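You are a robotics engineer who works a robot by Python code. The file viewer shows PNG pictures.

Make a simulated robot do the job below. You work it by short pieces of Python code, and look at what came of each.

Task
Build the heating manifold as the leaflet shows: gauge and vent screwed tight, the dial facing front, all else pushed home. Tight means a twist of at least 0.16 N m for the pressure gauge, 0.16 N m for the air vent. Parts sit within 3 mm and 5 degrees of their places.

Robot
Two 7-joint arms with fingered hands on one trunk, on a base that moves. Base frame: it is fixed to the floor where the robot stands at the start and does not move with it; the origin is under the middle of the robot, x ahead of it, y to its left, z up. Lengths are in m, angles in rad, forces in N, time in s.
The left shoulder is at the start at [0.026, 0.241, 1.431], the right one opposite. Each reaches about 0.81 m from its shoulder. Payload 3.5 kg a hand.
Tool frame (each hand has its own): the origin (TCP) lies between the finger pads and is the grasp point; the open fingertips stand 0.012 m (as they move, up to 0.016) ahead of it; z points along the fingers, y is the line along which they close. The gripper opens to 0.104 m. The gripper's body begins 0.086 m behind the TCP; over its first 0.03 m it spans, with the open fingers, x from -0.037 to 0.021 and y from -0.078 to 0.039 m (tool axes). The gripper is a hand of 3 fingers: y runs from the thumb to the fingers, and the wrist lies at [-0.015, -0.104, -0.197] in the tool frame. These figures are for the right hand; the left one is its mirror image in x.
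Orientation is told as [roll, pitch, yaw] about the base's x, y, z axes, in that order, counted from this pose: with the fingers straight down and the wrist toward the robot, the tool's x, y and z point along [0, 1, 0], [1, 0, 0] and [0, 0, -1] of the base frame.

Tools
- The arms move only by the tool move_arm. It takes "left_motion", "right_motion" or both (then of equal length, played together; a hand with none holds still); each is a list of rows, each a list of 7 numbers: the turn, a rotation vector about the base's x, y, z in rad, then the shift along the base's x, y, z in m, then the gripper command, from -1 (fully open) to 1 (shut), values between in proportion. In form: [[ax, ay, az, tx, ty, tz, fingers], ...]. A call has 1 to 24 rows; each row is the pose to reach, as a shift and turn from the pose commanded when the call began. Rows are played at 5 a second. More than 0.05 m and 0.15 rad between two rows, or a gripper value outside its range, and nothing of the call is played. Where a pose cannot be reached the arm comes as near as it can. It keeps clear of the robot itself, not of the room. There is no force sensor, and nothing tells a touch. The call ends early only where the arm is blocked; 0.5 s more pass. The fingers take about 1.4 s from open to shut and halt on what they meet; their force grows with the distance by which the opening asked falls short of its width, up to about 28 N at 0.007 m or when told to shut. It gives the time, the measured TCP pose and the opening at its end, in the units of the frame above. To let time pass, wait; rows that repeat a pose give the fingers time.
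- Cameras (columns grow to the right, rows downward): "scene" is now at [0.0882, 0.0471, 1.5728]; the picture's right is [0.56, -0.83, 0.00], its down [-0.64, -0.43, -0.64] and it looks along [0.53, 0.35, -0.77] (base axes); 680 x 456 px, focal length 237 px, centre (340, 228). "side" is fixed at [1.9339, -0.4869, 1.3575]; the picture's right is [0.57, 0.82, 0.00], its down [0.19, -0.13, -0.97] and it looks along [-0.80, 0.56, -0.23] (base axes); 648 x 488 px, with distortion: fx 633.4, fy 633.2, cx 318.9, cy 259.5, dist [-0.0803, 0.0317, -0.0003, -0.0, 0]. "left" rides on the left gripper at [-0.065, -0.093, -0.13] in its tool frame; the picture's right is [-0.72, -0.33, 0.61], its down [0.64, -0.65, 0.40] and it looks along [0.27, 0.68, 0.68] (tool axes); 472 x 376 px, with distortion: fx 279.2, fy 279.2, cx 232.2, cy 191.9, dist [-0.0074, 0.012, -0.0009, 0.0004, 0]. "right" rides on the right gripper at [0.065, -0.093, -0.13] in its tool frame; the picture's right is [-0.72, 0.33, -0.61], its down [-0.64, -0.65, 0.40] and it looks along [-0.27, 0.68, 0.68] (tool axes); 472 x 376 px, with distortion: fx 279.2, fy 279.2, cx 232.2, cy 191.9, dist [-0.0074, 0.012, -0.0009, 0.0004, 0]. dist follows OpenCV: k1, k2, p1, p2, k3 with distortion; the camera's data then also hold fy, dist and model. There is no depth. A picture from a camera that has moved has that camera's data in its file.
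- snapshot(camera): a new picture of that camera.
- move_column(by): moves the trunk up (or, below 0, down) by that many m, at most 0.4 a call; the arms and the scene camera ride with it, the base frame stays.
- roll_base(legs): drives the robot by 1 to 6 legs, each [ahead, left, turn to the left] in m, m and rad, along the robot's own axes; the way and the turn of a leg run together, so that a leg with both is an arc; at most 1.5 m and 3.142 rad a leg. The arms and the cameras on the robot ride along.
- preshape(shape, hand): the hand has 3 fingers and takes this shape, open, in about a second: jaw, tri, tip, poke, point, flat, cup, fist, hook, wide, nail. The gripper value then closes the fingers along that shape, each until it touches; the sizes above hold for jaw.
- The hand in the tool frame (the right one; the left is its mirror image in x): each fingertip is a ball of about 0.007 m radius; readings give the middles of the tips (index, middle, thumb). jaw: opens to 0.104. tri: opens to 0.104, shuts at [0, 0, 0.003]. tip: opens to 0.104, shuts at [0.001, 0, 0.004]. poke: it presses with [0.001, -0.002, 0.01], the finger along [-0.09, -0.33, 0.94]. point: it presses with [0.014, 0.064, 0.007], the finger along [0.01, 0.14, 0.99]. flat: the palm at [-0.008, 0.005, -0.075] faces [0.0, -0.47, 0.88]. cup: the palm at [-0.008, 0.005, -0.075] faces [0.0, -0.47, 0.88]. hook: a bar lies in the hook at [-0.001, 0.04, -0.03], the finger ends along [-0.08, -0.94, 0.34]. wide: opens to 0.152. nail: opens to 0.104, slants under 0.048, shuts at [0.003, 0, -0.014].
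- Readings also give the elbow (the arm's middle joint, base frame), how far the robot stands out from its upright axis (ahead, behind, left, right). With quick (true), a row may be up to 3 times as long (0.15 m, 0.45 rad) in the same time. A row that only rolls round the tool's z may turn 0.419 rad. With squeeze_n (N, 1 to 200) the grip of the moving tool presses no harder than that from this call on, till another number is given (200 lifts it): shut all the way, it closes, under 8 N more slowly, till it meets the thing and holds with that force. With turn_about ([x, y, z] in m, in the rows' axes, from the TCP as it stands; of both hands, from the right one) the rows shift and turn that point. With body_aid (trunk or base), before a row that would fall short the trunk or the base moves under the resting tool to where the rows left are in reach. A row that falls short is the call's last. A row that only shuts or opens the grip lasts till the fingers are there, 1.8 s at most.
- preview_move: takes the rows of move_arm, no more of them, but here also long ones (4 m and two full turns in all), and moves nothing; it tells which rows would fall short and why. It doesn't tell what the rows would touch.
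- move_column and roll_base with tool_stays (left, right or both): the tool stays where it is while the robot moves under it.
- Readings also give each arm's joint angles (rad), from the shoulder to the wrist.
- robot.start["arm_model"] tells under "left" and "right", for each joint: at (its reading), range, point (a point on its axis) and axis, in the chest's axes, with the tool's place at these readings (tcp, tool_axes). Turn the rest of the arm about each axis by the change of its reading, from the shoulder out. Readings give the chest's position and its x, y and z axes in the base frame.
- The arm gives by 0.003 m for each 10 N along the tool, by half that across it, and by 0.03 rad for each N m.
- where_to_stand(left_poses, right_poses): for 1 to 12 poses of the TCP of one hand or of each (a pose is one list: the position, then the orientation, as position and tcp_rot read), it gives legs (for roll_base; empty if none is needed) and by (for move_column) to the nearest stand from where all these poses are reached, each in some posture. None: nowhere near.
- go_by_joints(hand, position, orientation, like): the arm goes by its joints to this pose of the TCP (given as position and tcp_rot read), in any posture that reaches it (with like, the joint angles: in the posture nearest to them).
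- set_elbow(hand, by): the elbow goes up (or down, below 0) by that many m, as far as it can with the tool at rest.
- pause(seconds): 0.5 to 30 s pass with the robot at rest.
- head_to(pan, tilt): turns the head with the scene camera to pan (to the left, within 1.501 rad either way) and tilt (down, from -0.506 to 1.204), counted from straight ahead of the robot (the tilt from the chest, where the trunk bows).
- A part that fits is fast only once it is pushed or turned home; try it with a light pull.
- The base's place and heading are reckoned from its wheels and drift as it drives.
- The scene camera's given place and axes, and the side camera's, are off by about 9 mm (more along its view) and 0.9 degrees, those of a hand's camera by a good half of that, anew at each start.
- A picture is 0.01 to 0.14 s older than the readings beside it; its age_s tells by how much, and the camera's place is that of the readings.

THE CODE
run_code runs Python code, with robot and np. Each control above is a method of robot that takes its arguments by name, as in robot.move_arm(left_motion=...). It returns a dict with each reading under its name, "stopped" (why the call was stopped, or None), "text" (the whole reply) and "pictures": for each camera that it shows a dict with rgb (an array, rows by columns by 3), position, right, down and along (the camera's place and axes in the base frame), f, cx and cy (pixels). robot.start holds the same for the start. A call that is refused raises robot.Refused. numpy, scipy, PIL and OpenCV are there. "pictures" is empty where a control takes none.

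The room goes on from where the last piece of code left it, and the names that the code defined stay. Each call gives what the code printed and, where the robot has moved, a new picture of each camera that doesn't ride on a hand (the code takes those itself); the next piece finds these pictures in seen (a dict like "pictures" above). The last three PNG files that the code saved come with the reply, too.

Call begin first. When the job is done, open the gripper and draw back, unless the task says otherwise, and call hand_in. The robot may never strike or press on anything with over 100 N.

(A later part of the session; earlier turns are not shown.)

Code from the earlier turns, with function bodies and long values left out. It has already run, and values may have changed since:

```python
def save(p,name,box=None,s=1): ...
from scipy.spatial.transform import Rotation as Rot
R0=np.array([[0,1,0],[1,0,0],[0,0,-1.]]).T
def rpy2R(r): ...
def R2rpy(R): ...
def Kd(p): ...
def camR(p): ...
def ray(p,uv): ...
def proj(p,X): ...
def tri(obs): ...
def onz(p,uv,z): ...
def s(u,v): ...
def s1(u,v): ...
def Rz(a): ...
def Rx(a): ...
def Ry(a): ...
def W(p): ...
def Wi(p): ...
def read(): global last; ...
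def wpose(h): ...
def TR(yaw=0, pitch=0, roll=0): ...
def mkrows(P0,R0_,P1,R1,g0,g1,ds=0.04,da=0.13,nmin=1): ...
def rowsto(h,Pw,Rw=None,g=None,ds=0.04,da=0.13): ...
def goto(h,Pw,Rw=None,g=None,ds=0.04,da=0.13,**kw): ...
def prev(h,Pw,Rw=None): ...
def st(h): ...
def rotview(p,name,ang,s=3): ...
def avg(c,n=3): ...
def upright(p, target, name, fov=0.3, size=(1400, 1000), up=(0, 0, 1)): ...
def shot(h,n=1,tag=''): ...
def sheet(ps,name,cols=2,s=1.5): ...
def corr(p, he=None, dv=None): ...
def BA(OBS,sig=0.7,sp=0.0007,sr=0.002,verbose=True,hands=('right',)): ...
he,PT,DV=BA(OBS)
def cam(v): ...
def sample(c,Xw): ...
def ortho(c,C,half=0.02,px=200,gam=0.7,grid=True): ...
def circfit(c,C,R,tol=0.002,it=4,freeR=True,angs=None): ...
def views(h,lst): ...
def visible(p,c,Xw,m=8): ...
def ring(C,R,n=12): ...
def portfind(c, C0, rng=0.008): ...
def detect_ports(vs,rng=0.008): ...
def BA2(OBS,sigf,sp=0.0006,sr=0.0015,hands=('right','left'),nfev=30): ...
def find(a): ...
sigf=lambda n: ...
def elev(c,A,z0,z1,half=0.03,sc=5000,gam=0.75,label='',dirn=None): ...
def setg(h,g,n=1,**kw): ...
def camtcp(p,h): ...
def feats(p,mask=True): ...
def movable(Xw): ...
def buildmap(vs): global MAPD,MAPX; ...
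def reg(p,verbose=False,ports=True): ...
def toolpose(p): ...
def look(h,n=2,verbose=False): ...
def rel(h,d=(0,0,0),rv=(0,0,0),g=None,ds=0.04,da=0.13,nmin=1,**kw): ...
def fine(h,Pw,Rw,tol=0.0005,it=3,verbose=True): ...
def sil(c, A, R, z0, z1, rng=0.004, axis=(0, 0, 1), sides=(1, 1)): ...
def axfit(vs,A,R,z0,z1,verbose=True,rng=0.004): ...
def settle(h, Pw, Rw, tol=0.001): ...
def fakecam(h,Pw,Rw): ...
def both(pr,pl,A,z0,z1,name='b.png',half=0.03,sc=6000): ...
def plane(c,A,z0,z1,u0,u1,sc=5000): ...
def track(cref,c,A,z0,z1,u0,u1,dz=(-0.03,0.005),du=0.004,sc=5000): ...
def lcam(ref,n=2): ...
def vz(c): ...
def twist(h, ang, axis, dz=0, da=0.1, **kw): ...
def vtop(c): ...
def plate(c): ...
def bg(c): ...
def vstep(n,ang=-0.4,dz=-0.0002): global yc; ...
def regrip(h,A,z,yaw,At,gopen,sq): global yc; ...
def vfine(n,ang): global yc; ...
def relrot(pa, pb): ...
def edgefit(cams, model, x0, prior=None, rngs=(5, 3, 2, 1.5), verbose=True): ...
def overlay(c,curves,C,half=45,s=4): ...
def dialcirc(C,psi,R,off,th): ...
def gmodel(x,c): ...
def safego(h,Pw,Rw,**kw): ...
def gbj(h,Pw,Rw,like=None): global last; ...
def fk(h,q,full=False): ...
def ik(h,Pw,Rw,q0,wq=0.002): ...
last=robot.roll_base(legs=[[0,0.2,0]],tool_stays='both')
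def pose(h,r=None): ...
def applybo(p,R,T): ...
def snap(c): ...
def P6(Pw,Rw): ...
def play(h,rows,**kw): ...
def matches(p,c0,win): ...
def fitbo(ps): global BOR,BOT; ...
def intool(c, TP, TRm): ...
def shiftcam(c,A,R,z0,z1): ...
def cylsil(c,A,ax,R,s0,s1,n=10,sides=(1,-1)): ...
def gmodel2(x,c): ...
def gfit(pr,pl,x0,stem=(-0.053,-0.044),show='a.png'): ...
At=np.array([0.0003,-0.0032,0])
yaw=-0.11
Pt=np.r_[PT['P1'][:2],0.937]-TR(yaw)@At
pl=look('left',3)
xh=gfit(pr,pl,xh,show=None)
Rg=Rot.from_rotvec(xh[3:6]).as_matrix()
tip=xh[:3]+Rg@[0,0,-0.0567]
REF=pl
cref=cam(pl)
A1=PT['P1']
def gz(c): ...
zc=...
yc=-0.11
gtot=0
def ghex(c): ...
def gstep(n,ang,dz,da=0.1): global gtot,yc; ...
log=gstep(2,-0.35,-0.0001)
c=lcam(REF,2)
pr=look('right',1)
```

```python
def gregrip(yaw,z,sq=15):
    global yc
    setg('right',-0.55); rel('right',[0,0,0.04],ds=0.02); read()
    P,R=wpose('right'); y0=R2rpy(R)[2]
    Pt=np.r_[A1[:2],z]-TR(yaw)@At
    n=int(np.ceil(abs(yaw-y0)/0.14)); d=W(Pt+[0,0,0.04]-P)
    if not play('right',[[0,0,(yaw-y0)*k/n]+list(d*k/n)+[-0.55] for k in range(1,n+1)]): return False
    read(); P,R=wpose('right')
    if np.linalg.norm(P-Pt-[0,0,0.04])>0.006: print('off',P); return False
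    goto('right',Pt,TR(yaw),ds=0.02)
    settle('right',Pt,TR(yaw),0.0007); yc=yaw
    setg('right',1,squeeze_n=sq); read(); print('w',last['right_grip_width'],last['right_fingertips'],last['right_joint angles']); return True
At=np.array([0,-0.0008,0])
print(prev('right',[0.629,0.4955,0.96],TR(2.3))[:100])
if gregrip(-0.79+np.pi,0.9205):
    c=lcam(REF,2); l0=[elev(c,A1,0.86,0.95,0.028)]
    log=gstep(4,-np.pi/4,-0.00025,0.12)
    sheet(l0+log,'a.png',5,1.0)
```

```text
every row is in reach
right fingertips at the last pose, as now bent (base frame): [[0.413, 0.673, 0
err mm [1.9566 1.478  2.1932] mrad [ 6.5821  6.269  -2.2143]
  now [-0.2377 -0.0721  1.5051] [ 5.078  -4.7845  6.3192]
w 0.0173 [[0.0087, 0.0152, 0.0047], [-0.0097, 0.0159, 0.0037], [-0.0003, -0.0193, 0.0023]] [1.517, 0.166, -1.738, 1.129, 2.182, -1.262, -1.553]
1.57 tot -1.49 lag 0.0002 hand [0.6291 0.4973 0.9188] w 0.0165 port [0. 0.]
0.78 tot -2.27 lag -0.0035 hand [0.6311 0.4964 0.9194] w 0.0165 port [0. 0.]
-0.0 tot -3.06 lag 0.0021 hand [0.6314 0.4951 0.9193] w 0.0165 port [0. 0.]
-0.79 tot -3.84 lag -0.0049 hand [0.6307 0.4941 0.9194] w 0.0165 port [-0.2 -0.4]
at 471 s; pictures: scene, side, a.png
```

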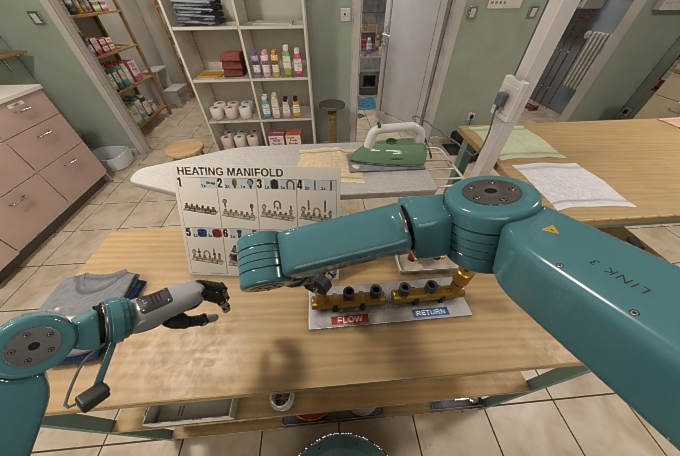

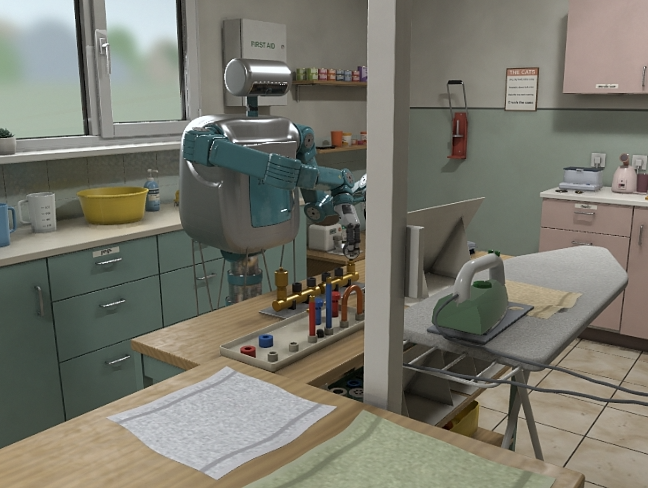

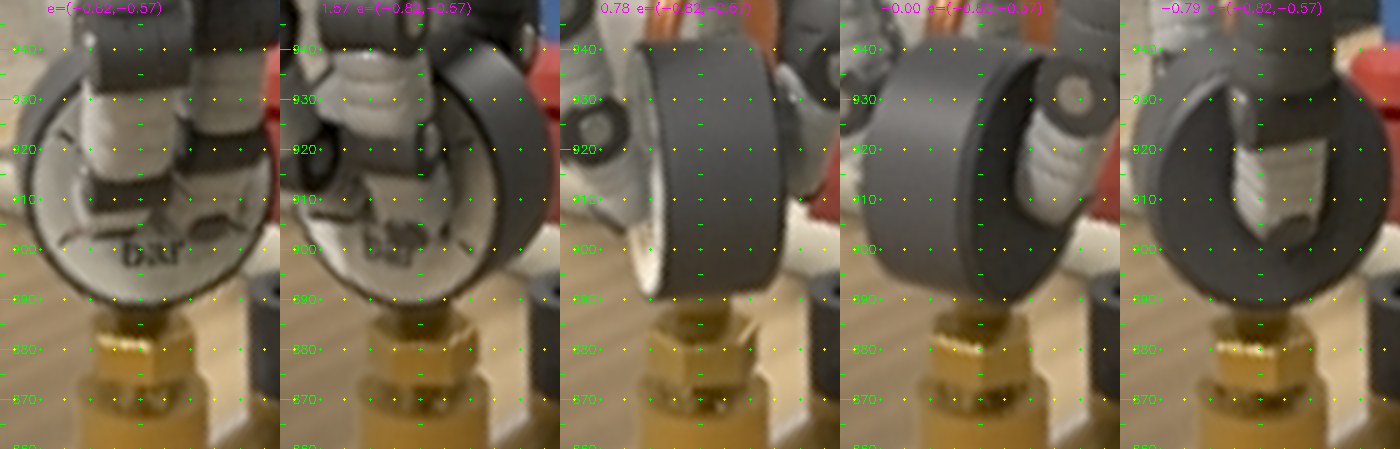

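```python
At=np.array([0,-0.002,0]);L=[]
for z in (0.9195,0.9185):
    if not gregrip(-0.79+np.pi,z): break
    c=lcam(REF,2); l0=[elev(c,A1,0.86,0.95,0.028)]
    log=gstep(4,-np.pi/4,-0.00025,0.12); L+=l0+log
sheet(L,'a.png',5,1.0)
```

```text
err mm [-0.4355  0.9056  1.1492] mrad [-1.2667  3.5409  1.321 ]
  now [ 0.9184 -0.0452  0.3838] [-2.1275  3.6172  0.3427]
w 0.0154 [[0.0102, 0.0127, 0.0053], [-0.0077, 0.0136, 0.004], [-0.0003, -0.0199, 0.0038]] [1.517, 0.171, -1.745, 1.147, 2.18, -1.246, -1.555]
1.57 tot -4.63 lag 0.0037 hand [0.6285 0.4984 0.9192] w 0.0161 port [0.2 0.2]
0.78 tot -5.41 lag 0.0018 hand [0.6315 0.497  0.9191] w 0.0162 port [0.2 0. ]
-0.0 tot -6.2 lag -0.0021 hand [0.6321 0.4951 0.9184] w 0.0163 port [0. 0.]
-0.79 tot -6.98 lag -0.0037 hand [0.6304 0.4934 0.9186] w 0.0157 port [0.2 0. ]
err mm [-0.7395 -0.0072  0.457 ] mrad [0.6304 3.9842 0.6376]
  now [0.704  1.2563 0.2487] [-0.2269  3.2162 -1.2831]
w 0.0189 [[0.0096, 0.0136, 0.0024], [-0.0096, 0.0154, 0.0037], [0.0003, -0.0192, 0.0027]] [1.51, 0.171, -1.742, 1.141, 2.173, -1.25, -1.56]
1.57 tot -7.77 lag -0.002 hand [0.6279 0.4972 0.9185] w 0.0187 port [0.2 0. ]
0.78 tot -8.55 lag -0.005 hand [0.6304 0.4968 0.9179] w 0.0194 port [0. 0.]
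-0.0 tot -9.34 lag -0.008 hand [0.6305 0.4955 0.9178] w 0.0183 port [0.2 0. ]
-0.79 tot -10.12 lag -0.0065 hand [0.6309 0.4947 0.9176] w 0.0183 port [0.2 0. ]
at 518 s; pictures: scene, side, a.png
```

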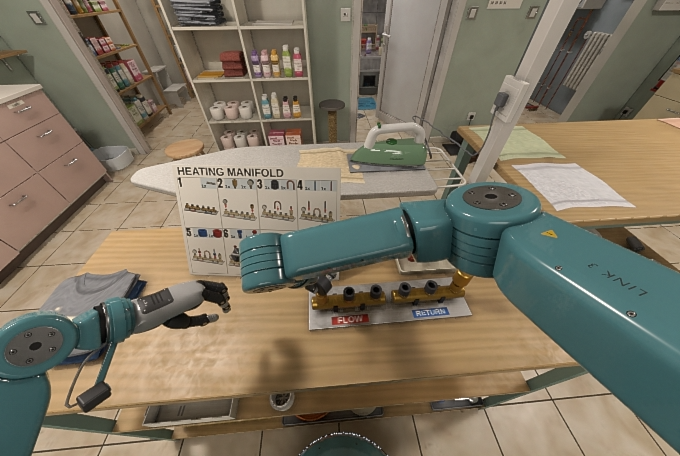

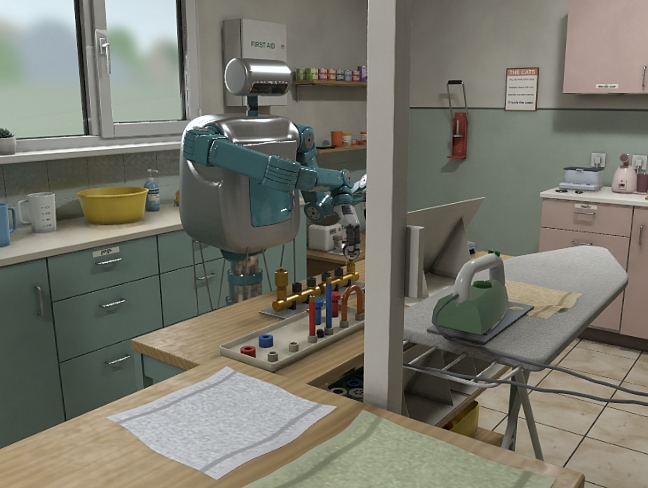

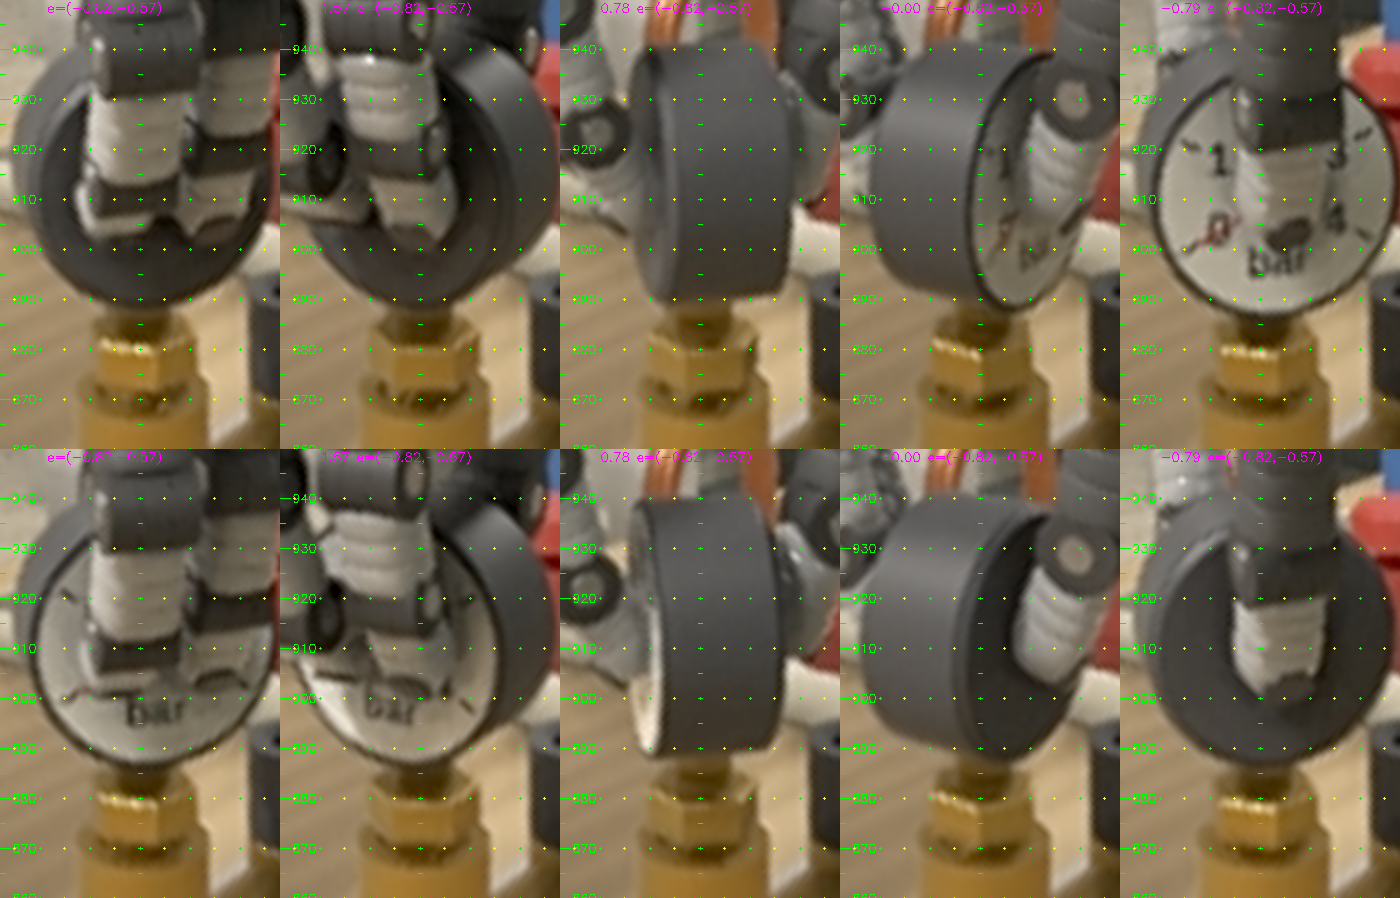

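```python
def dialyaw(cl,pr,psi0,z0=0.9135,show=None,free=False):
    cs=[]
    if cl is not None and -1.9<psi0<0.35:
        cl=shiftcam(cl,A1,0.0133,0.855,0.866); cl['parts']=[('white',(-3.6,3.6-np.pi*0.75) if False else (-2.8,1.2))]+([('back',(-0.6,1.2))] if psi0>-0.3 else []); cs.append(cl)
    if pr is not None:
        cr=dict(cam(pr)); cr['parts']=[('white',(-1.3,1.5)),('back',(0.3,1.3))]; cs.append(cr)
    x0=np.r_[A1[:2],z0,0,0,psi0]
    x=edgefit(cs,gmodel2,x0,prior=[0.0005,0.0005,0.002,0.002,0.002,0.3],rngs=(3,2,1.5,1.5),verbose=False)
    return x,[overlay(c,gmodel2(x,c),x[:3]+[0,0,-0.01],45,3) for c in cs]
def gfine(n,ang):
    global yc,gtot
    log=[]
    for k in range(n):
        ok=twist('right',ang,At,ang*0.002/2/np.pi,0.05); yc+=ang; gtot+=ang; read(); c=lcam(REF,3); pr=look('right',2)
        x,ims=dialyaw(c,pr,yc+0.02); t=np.array(last['right_fingertips'])
        print(round(yc,3),'tot',round(gtot,2),'lag',round(R2rpy(pr['TR'])[2]-yc,4),'dial',x[5].round(3),'dial-hand',(x[5]-R2rpy(pr['TR'])[2]).round(3),'z',x[2].round(4),'hand',pr['TP'],'tips y',t[:,1])
        log+=ims[-1:] if len(ims)==1 else ims
        if not ok: break
    return log
if gregrip(-0.79+np.pi,0.9175):
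    log=gstep(2,-0.7,-0.0002,0.12)
    l2=gfine(3,-0.2)
    sheet(l2,'a.png',4,1.2)
```

```text
err mm [1.6821 0.2853 2.2175] mrad [ 1.8664 -1.6453 -5.5622]
  now [0.0925 0.9987 0.1109] [ 1.16   -0.4148  3.0856]
w 0.0186 [[0.0086, 0.0146, 0.0043], [-0.0086, 0.0149, 0.0035], [0.0002, -0.0193, 0.0033]] [1.508, 0.168, -1.737, 1.133, 2.171, -1.258, -1.559]
1.65 tot -10.82 lag -0.001 hand [0.6282 0.4975 0.9184] w 0.0177 port [ 0.  -0.2]
0.95 tot -11.52 lag -0.003 hand [0.6298 0.4977 0.9172] w 0.0174 port [-0.2 -0.2]
0.752 tot -11.72 lag -0.0081 dial 0.775 dial-hand 0.032 z 0.9137 hand [0.6314 0.4973 0.9175] tips y [ 0.0138  0.0139 -0.0197]
0.552 tot -11.92 lag -0.0043 dial 0.611 dial-hand 0.064 z 0.9136 hand [0.6317 0.4973 0.9178] tips y [ 0.0128  0.0139 -0.0204]
0.352 tot -12.12 lag -0.0033 dial 0.414 dial-hand 0.066 z 0.9132 hand [0.6319 0.4968 0.9177] tips y [ 0.0128  0.0139 -0.0204]
at 542 s; pictures: scene, side, a.png
```

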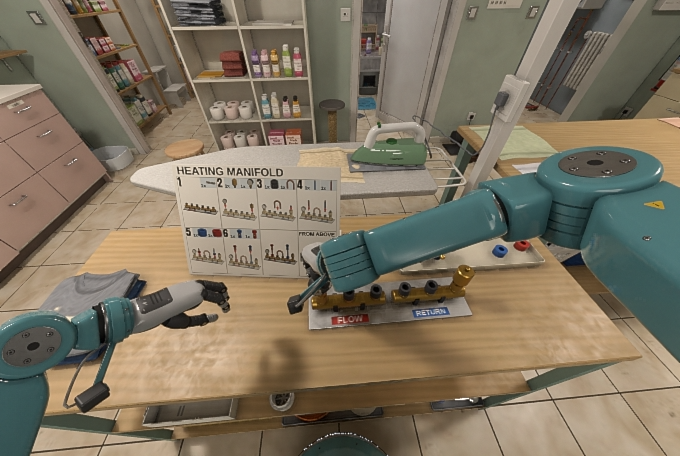

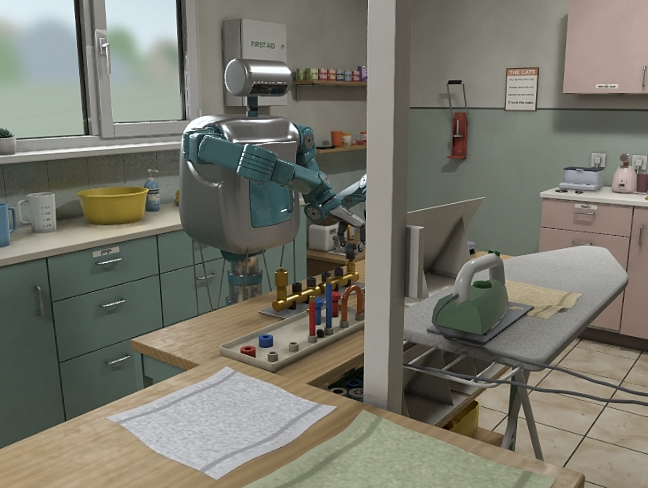

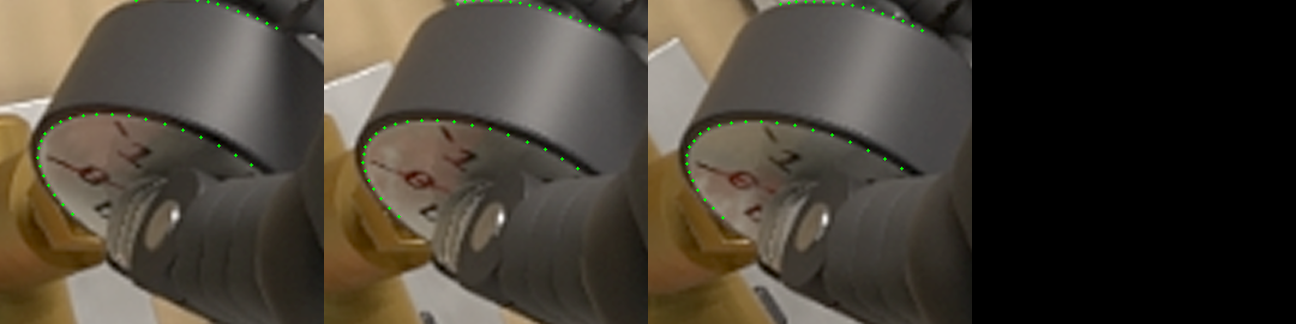

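```python
l2=gfine(4,-0.08)
c=lcam(REF,3)
sheet(l2,'a.png',4,1.2); save(elev(c,A1,0.86,0.95,0.03,7000),'b.png')
```

```text
0.272 tot -12.2 lag -0.0006 dial 0.344 dial-hand 0.073 z 0.9136 hand [0.632  0.4966 0.9178] tips y [ 0.0128  0.0139 -0.0204]
0.192 tot -12.28 lag -0.0016 dial 0.272 dial-hand 0.081 z 0.913 hand [0.6321 0.4963 0.9175] tips y [ 0.0128  0.0139 -0.0204]
0.112 tot -12.36 lag -0.0033 dial 0.188 dial-hand 0.08 z 0.9132 hand [0.6321 0.4959 0.9178] tips y [ 0.0128  0.0139 -0.0204]
0.032 tot -12.44 lag -0.0015 dial 0.12 dial-hand 0.09 z 0.9134 hand [0.6322 0.4961 0.9175] tips y [ 0.0128  0.0139 -0.0204]
at 547 s; pictures: scene, side, a.png, b.png
```

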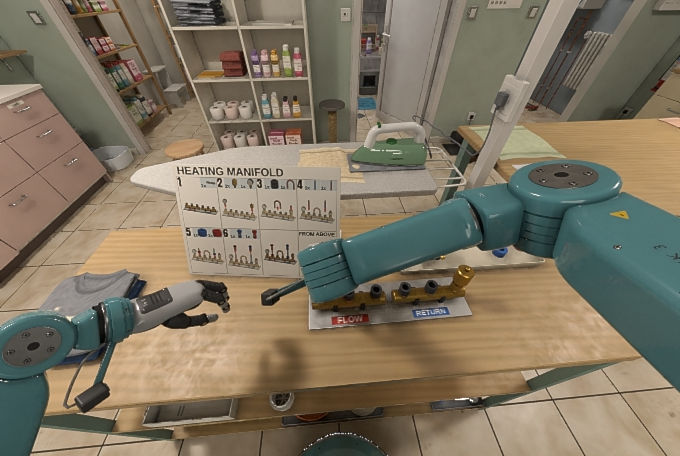

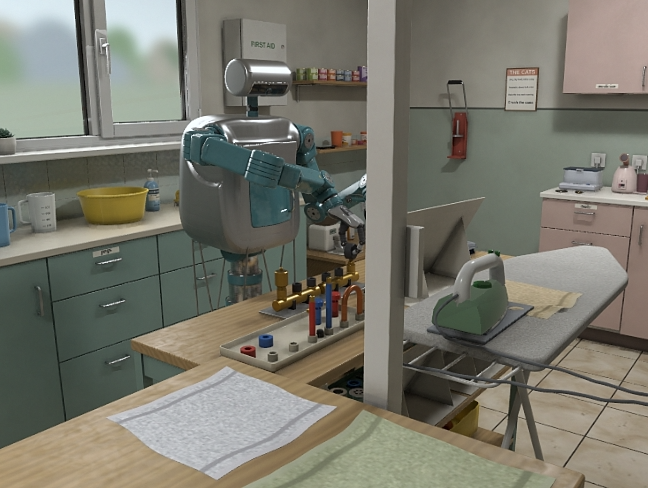

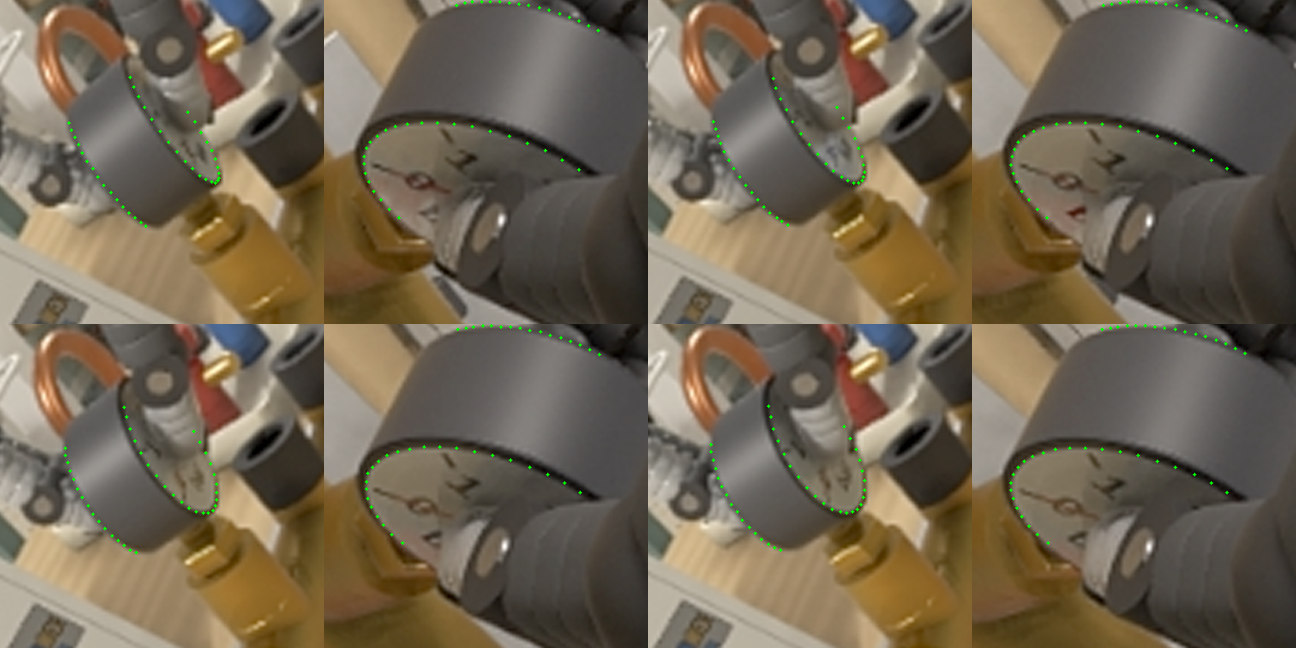

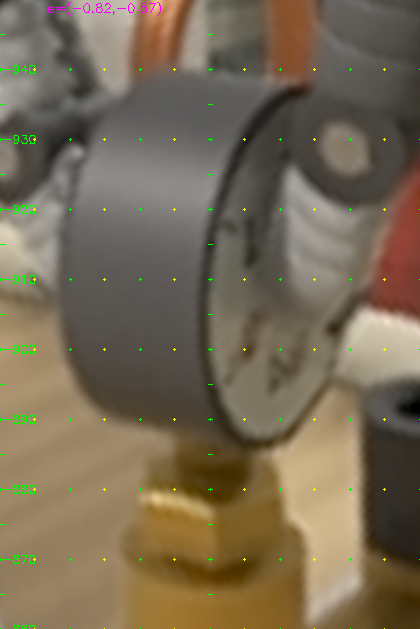

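```python
l2=gfine(3,-0.05)
sheet(l2,'a.png',4,1.2)
```

```text
-0.018 tot -12.49 lag 0.0023 dial 0.061 dial-hand 0.077 z 0.9136 hand [0.6322 0.4956 0.9176] tips y [ 0.0128  0.0139 -0.0204]
-0.068 tot -12.54 lag -0.005 dial 0.0 dial-hand 0.073 z 0.9138 hand [0.632  0.4958 0.9179] tips y [ 0.0128  0.0139 -0.0204]
-0.118 tot -12.59 lag -0.0013 dial -0.051 dial-hand 0.069 z 0.9139 hand [0.6322 0.4952 0.9176] tips y [ 0.0128  0.0139 -0.0204]
at 550 s; pictures: scene, side, a.png
```

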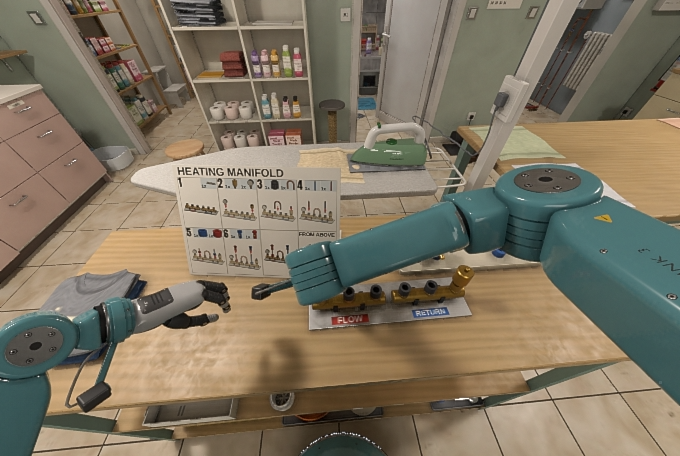

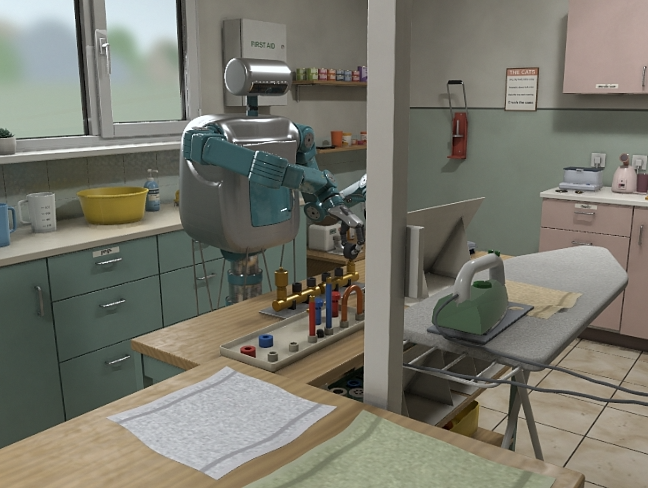

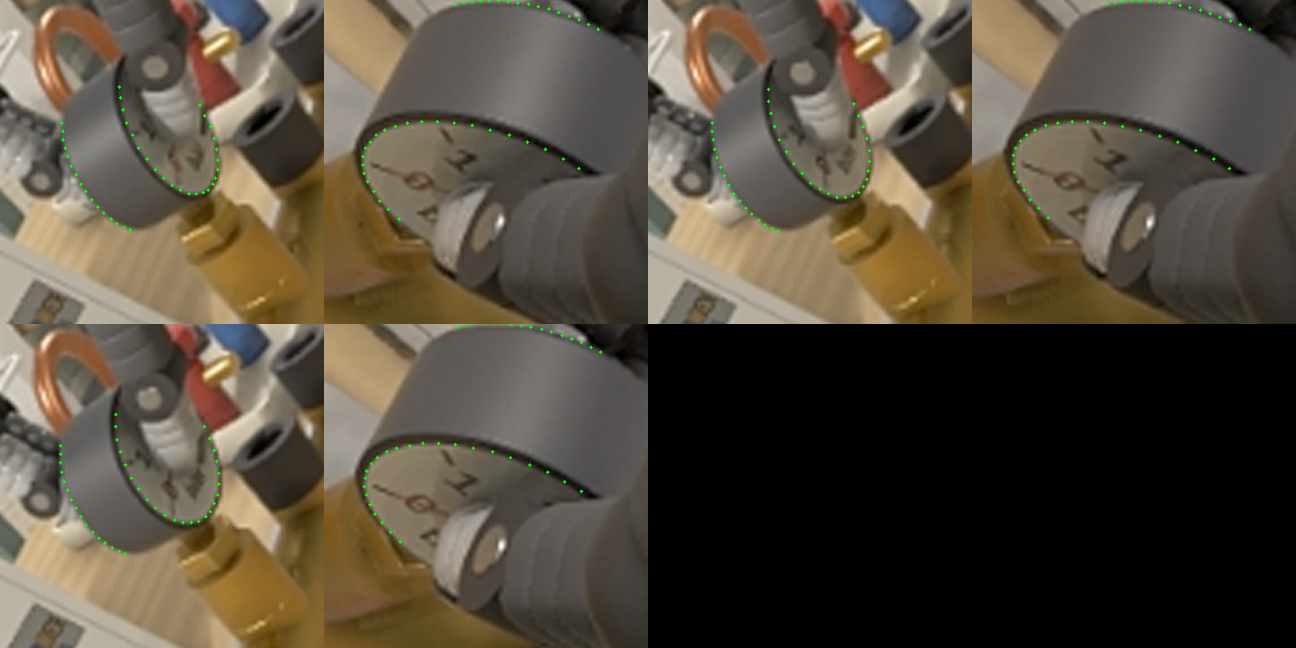

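```python
pa=look('right',3); setg('right',-0.2); read(); pb=look('right',3); print('spring back mm, mrad',relrot(pa,pb))
c=lcam(REF,4); x,ims=dialyaw(c,pb,-0.05); print(x)
sheet([elev(c,A1,0.86,0.90,0.02,12000),elev(cam(pb),A1,0.85,0.89,0.02,12000)],'a.png',2,1.3)
```

```text
spring back mm, mrad (array([-0.1562, -0.0784,  0.1431]), array([-4.6586, -1.8935,  3.6447]))
[ 0.6281  0.4956  0.9139 -0.     -0.0013 -0.0539]
at 552 s; pictures: scene, side, a.png
```

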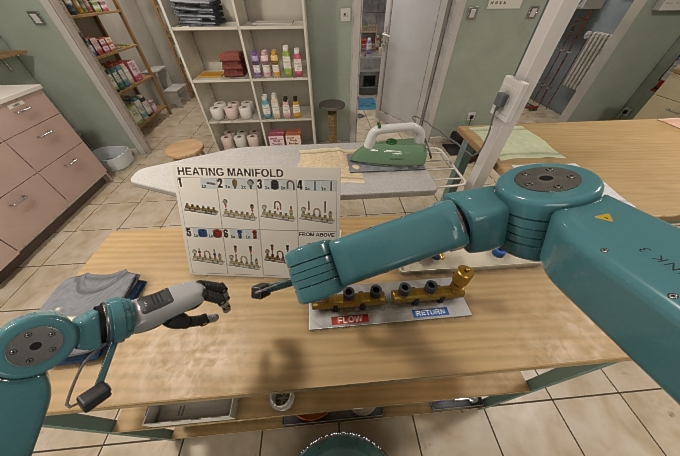

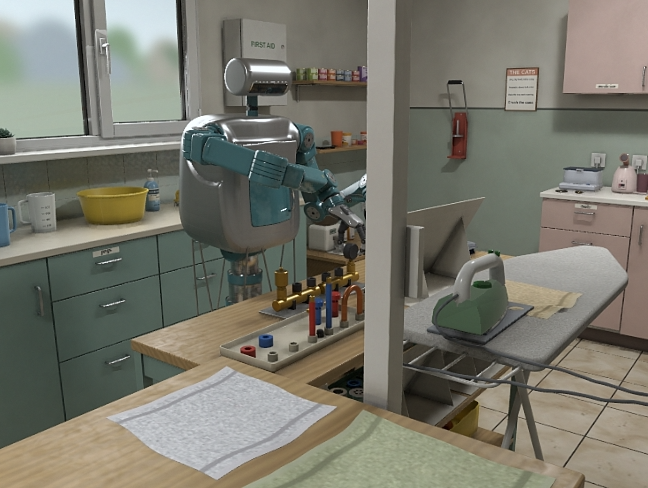

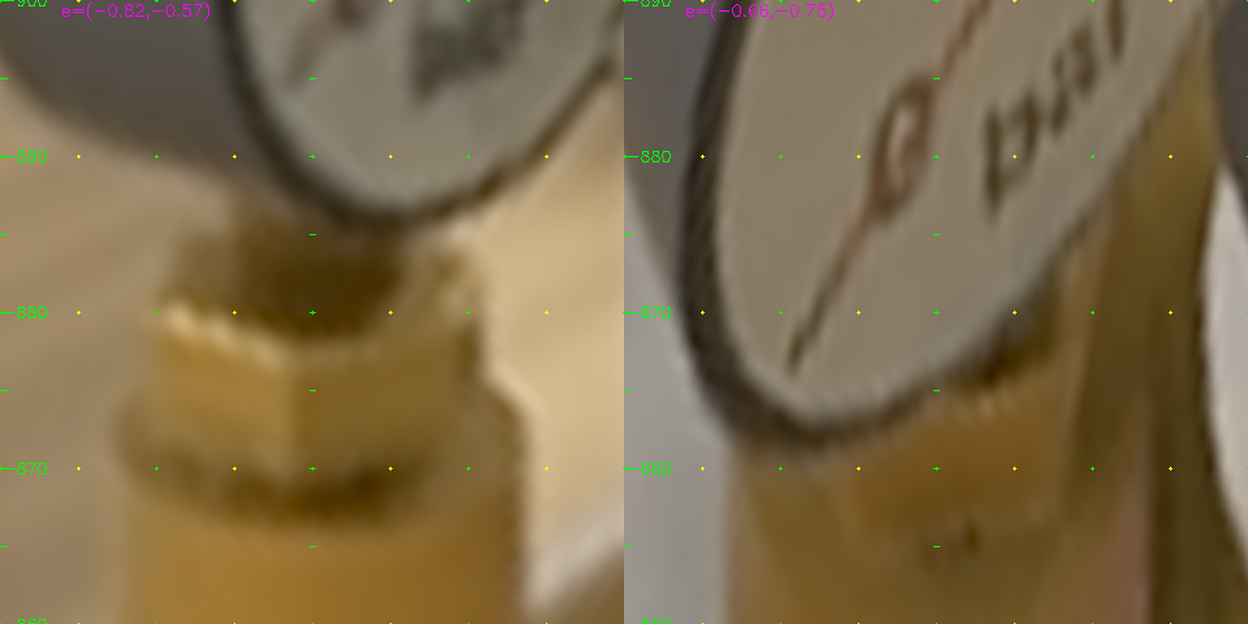

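```python
yaw=-0.06; Pt=np.r_[A1[:2],0.9175]-TR(yaw)@At
goto('right',Pt,TR(yaw)); settle('right',Pt,TR(yaw),0.0007); yc=yaw
setg('right',1,squeeze_n=15)
L=gstep(2,-0.38,-0.0001,0.1)
if gregrip(-0.77+np.pi,0.917):
    L+=gstep(6,-3.19/6,-0.00015,0.1)
sheet(L,'a.png',4,1.1)
```

```text
err mm [ 0.8842 -0.037   0.1699] mrad [2.7451 0.2988 5.7391]
  now [0.4375 0.0681 0.5759] [ 1.6989 -7.8832 -1.8394]
-0.44 tot -12.97 lag 0.0033 hand [0.6305 0.4949 0.9165] w 0.0186 port [ 0.  -0.2]
-0.82 tot -13.35 lag -0.0004 hand [0.63   0.4942 0.9165] w 0.0186 port [ 0.  -0.2]
err mm [-1.1386  1.0845  0.7763] mrad [ 5.4166 -0.6835  1.8141]
  now [ 0.129   0.0317 -0.0504] [6.2881 0.1997 1.9871]
w 0.0176 [[0.0083, 0.0147, 0.0036], [-0.0076, 0.014, 0.0041], [-0.0005, -0.019, 0.0031]] [1.491, 0.154, -1.716, 1.108, 2.15, -1.285, -1.573]
1.84 tot -13.89 lag 0.0057 hand [0.628  0.4986 0.9167] w 0.0176 port [ 0.  -0.2]
1.31 tot -14.42 lag 0.0037 hand [0.6294 0.4985 0.9177] w 0.0173 port [0.2 0. ]
0.78 tot -14.95 lag 0.0016 hand [0.6314 0.4972 0.9168] w 0.0171 port [0. 0.]
0.24 tot -15.48 lag 0.0057 hand [0.6318 0.4957 0.917 ] w 0.0171 port [0. 0.]
-0.29 tot -16.01 lag -0.0029 hand [0.6311 0.4949 0.917 ] w 0.0171 port [ 0.  -0.2]
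-0.82 tot -16.54 lag 0.0017 hand [0.6313 0.4935 0.9164] w 0.0174 port [-0.2 -0.4]
at 586 s; pictures: scene, side, a.png
```

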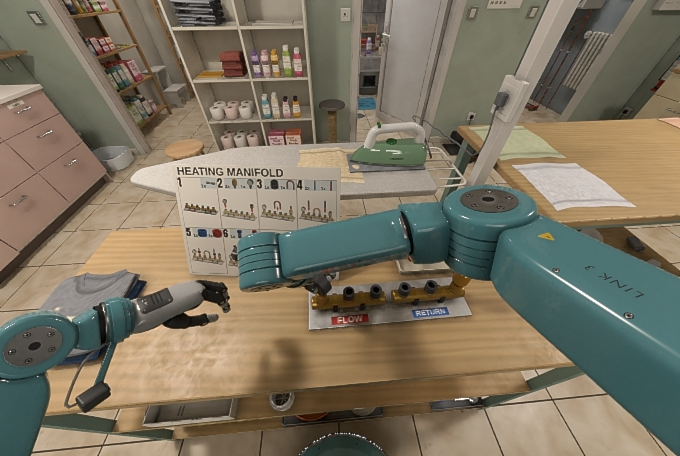

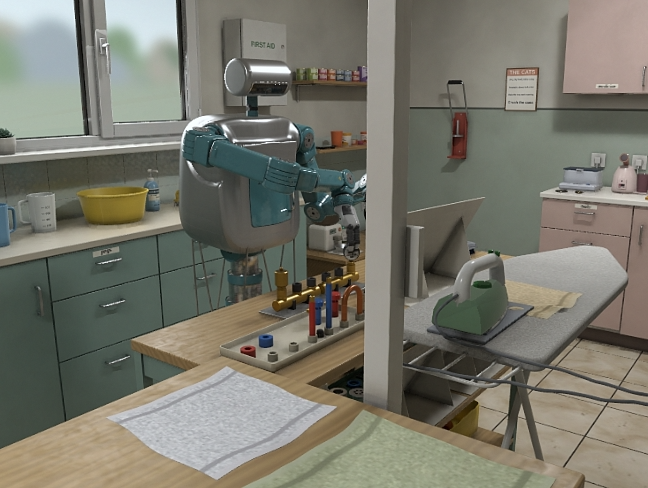

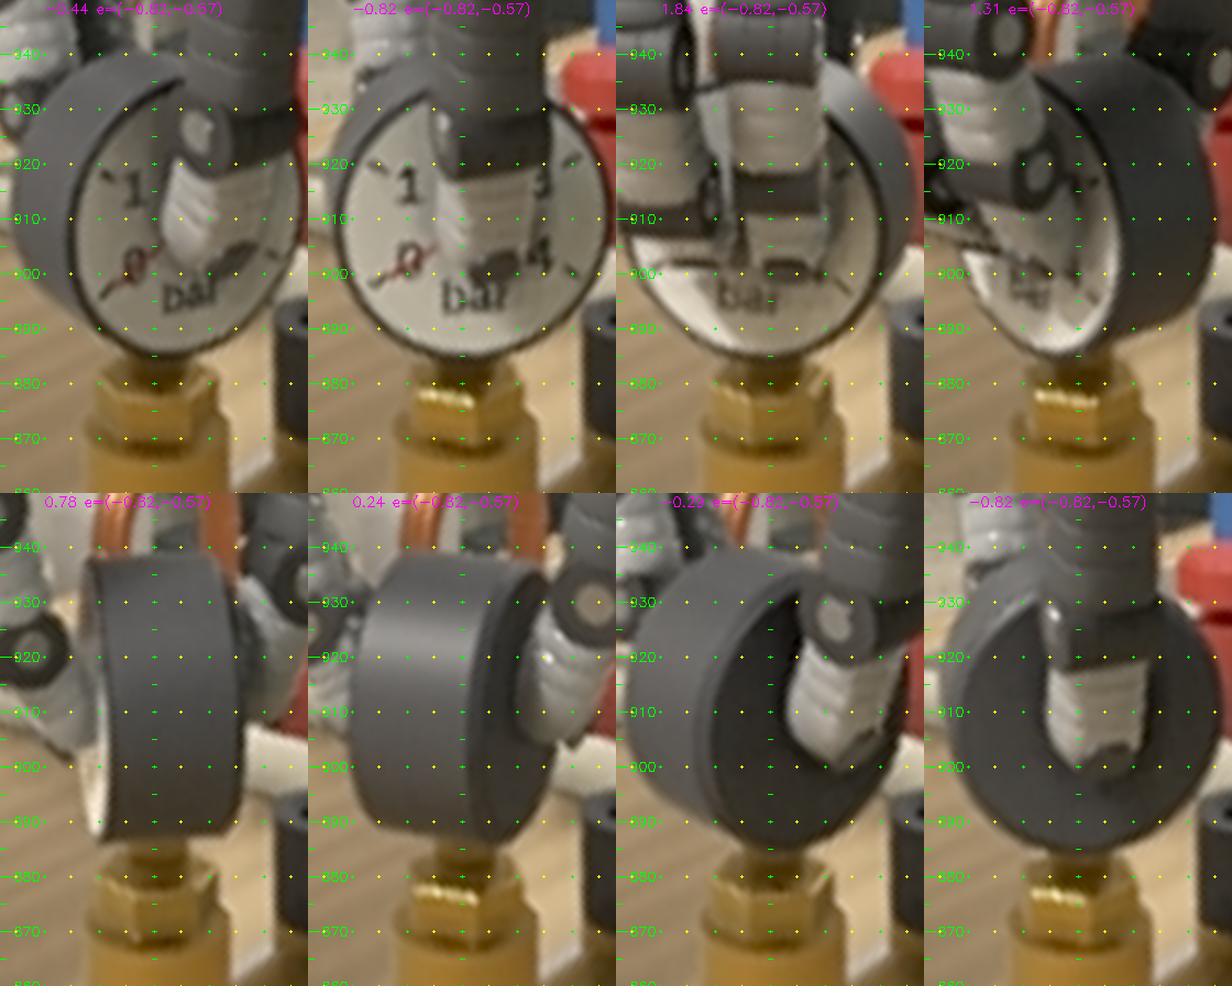

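```python
if gregrip(-0.78+np.pi,0.916,20):
    l2=gfine(4,-0.35)
    l2+=gfine(4,-0.15)
    sheet(l2,'a.png',5,1.0)
```

```text
err mm [0.0327 0.269  0.4819] mrad [-2.6106 -5.8705 -4.9413]
w 0.0162 [[0.0089, 0.0137, 0.0038], [-0.0091, 0.0139, 0.004], [0.0, -0.0193, 0.0027]] [1.496, 0.161, -1.717, 1.119, 2.161, -1.279, -1.573]
2.012 tot -16.89 lag 0.0083 dial 2.014 dial-hand -0.005 z 0.914 hand [0.6271 0.4975 0.9157] tips y [ 0.0137  0.0139 -0.0192]
1.662 tot -17.24 lag 0.004 dial 1.647 dial-hand -0.019 z 0.9143 hand [0.6285 0.4979 0.9155] tips y [ 0.0137  0.0139 -0.0194]
1.312 tot -17.59 lag 0.0042 dial 1.287 dial-hand -0.028 z 0.9141 hand [0.6296 0.4978 0.9162] tips y [ 0.0137  0.0139 -0.0188]
0.962 tot -17.94 lag 0.0068 dial 0.954 dial-hand -0.014 z 0.9135 hand [0.6304 0.4975 0.915 ] tips y [ 0.0137  0.0139 -0.0188]
0.812 tot -18.09 lag 0.0051 dial 0.815 dial-hand -0.002 z 0.9121 hand [0.6307 0.4974 0.915 ] tips y [ 0.0137  0.0139 -0.0188]
0.662 tot -18.24 lag 0.0046 dial 0.659 dial-hand -0.008 z 0.9119 hand [0.6313 0.4971 0.915 ] tips y [ 0.0137  0.0139 -0.0188]
0.512 tot -18.39 lag 0.0029 dial 0.503 dial-hand -0.012 z 0.9133 hand [0.6314 0.4968 0.9153] tips y [ 0.0137  0.0139 -0.0188]
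0.362 tot -18.54 lag 0.0005 dial 0.383 dial-hand 0.021 z 0.9119 hand [0.6316 0.4969 0.9151] tips y [ 0.0137  0.0139 -0.0194]
at 615 s; pictures: scene, side, a.png
```

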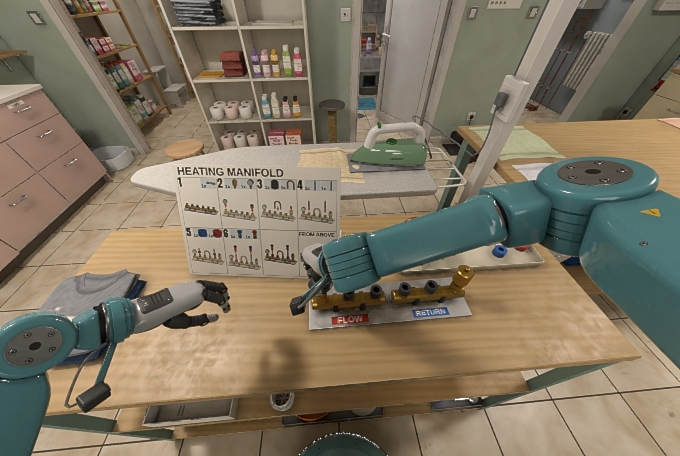

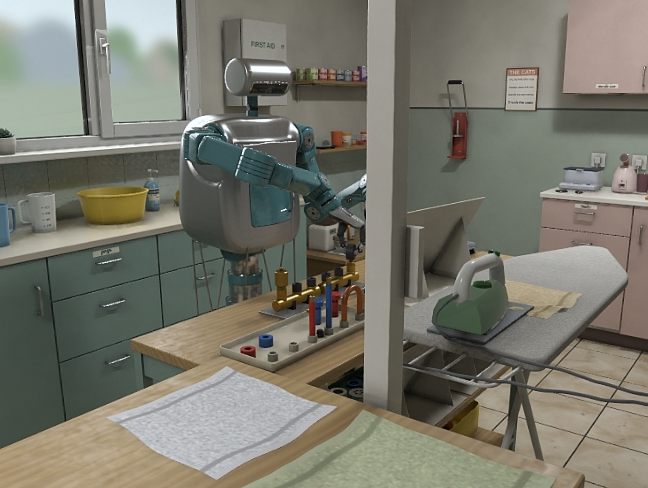

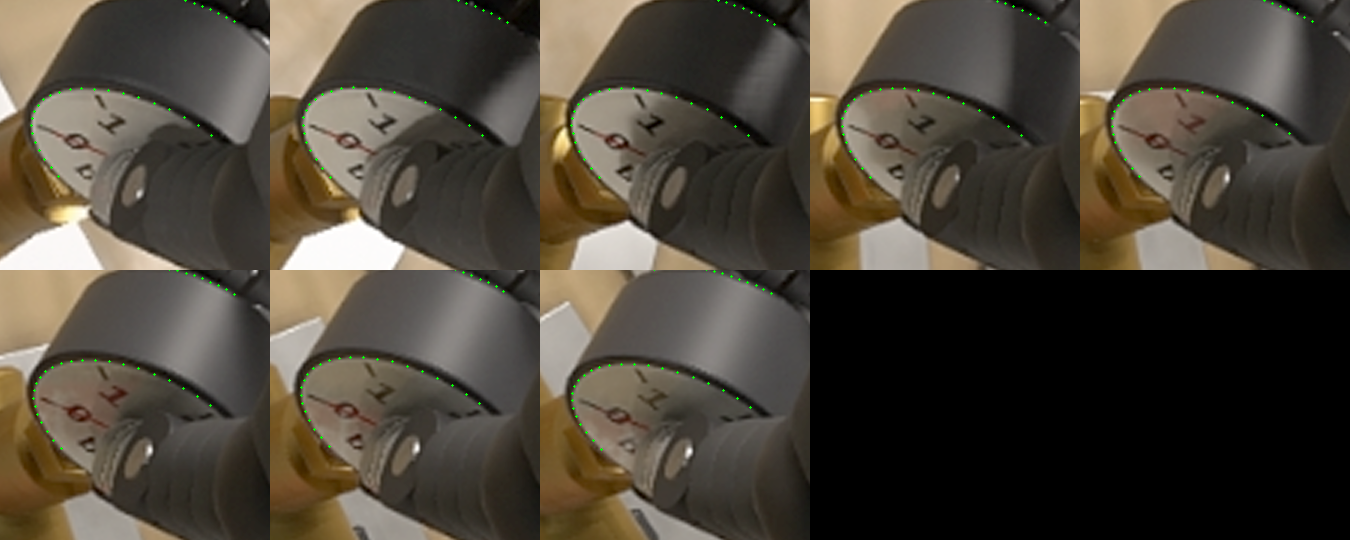

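```python
l2=gfine(5,-0.07)
sheet(l2,'a.png',5,1.0)
```

```text
0.292 tot -18.61 lag 0.0028 dial 0.339 dial-hand 0.045 z 0.9114 hand [0.6316 0.4964 0.9149] tips y [ 0.0137  0.0139 -0.0194]
0.222 tot -18.68 lag 0.0068 dial 0.287 dial-hand 0.059 z 0.912 hand [0.6317 0.4963 0.9153] tips y [ 0.0137  0.0139 -0.0194]
0.152 tot -18.75 lag 0.0061 dial 0.282 dial-hand 0.124 z 0.9111 hand [0.6316 0.4956 0.9149] tips y [ 0.0131  0.015  -0.0194]
0.082 tot -18.82 lag 0.0062 dial 0.183 dial-hand 0.095 z 0.9117 hand [0.6318 0.4961 0.915 ] tips y [ 0.0131  0.0143 -0.0194]
0.012 tot -18.89 lag 0.01 dial 0.136 dial-hand 0.115 z 0.9118 hand [0.6318 0.4959 0.9149] tips y [ 0.0131  0.015  -0.0194]
at 621 s; pictures: scene, side, a.png
```

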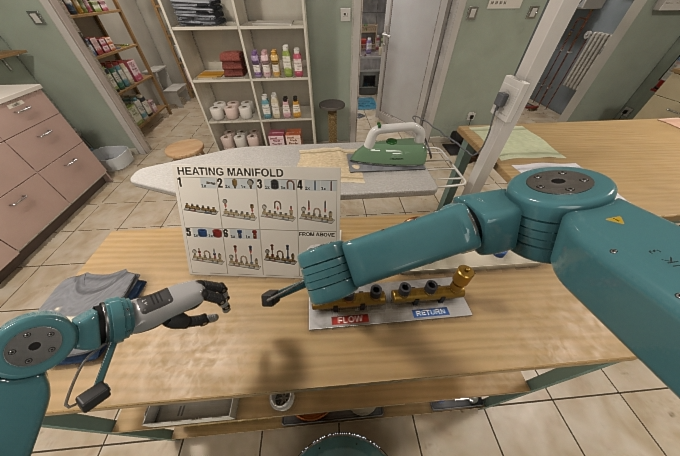

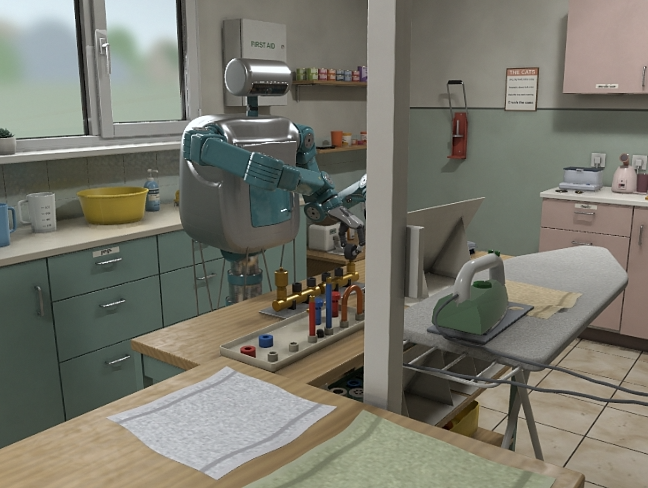

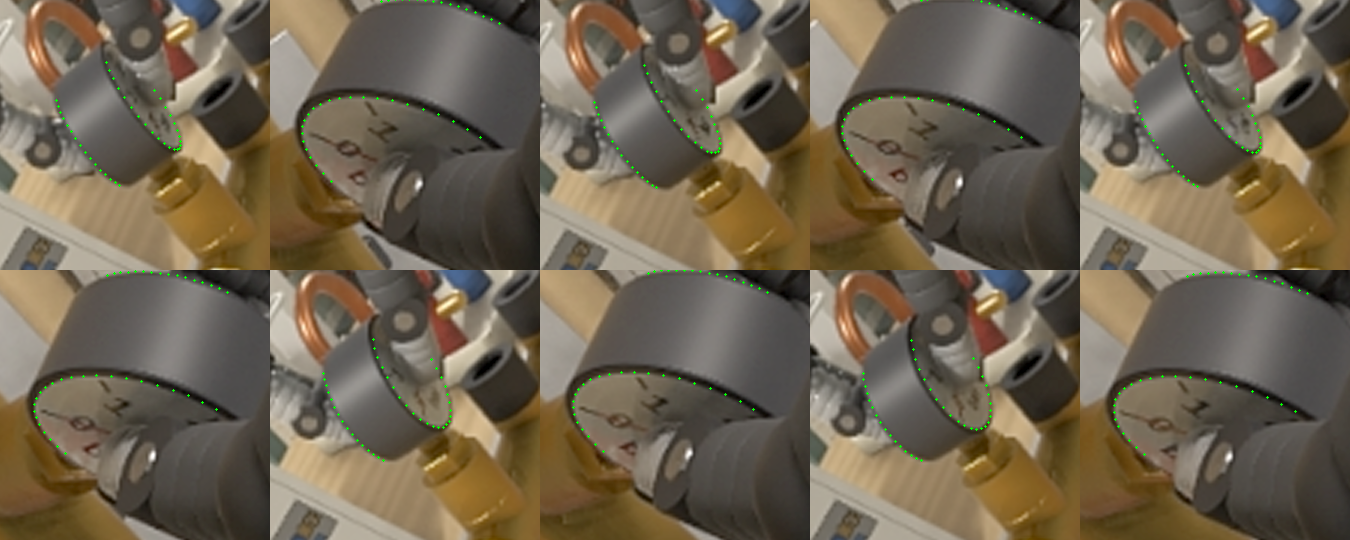

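```python
def gfine1(ang,psi):
    global yc,gtot
    ok=twist('right',ang,At,0,0.025); yc+=ang; gtot+=ang; read(); c=lcam(REF,3); pr=look('right',2)
    x,ims=dialyaw(c,pr,psi,0.9118); xl,_=dialyaw(c,None,psi,0.9118); t=np.array(last['right_fingertips'])
    print(round(yc,3),'lag',round(R2rpy(pr['TR'])[2]-yc,4),'dial',x[5].round(3),xl[5].round(3),'dial-hand',(x[5]-R2rpy(pr['TR'])[2]).round(3),'z',x[2].round(4),'hand',pr['TP'],'tips',t[:,0],t[:,1])
    return x[5],ims
psi=0.136;L=[]
for k in range(4):
    psi,ims=gfine1(-0.05,psi-0.035); L+=ims
    if psi<0.0: break
sheet(L,'a.png',4,1.2)
```

```text
-0.038 lag 0.0089 dial 0.097 0.104 dial-hand 0.126 z 0.9119 hand [0.6315 0.4958 0.9148] tips [ 0.0092 -0.0099 -0.0008] [ 0.0131  0.015  -0.0194]
-0.088 lag 0.0095 dial 0.057 0.045 dial-hand 0.136 z 0.912 hand [0.6313 0.4954 0.9148] tips [ 0.0092 -0.0099  0.    ] [ 0.0131  0.015  -0.0194]
-0.138 lag 0.0136 dial 0.005 0.003 dial-hand 0.13 z 0.9122 hand [0.6317 0.4951 0.9146] tips [ 0.0092 -0.0099  0.    ] [ 0.0131  0.015  -0.0194]
-0.188 lag 0.0147 dial -0.034 -0.043 dial-hand 0.14 z 0.9121 hand [0.6317 0.4952 0.915 ] tips [ 0.0092 -0.0099 -0.0011] [ 0.0131  0.015  -0.0187]
at 626 s; pictures: scene, side, a.png
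```

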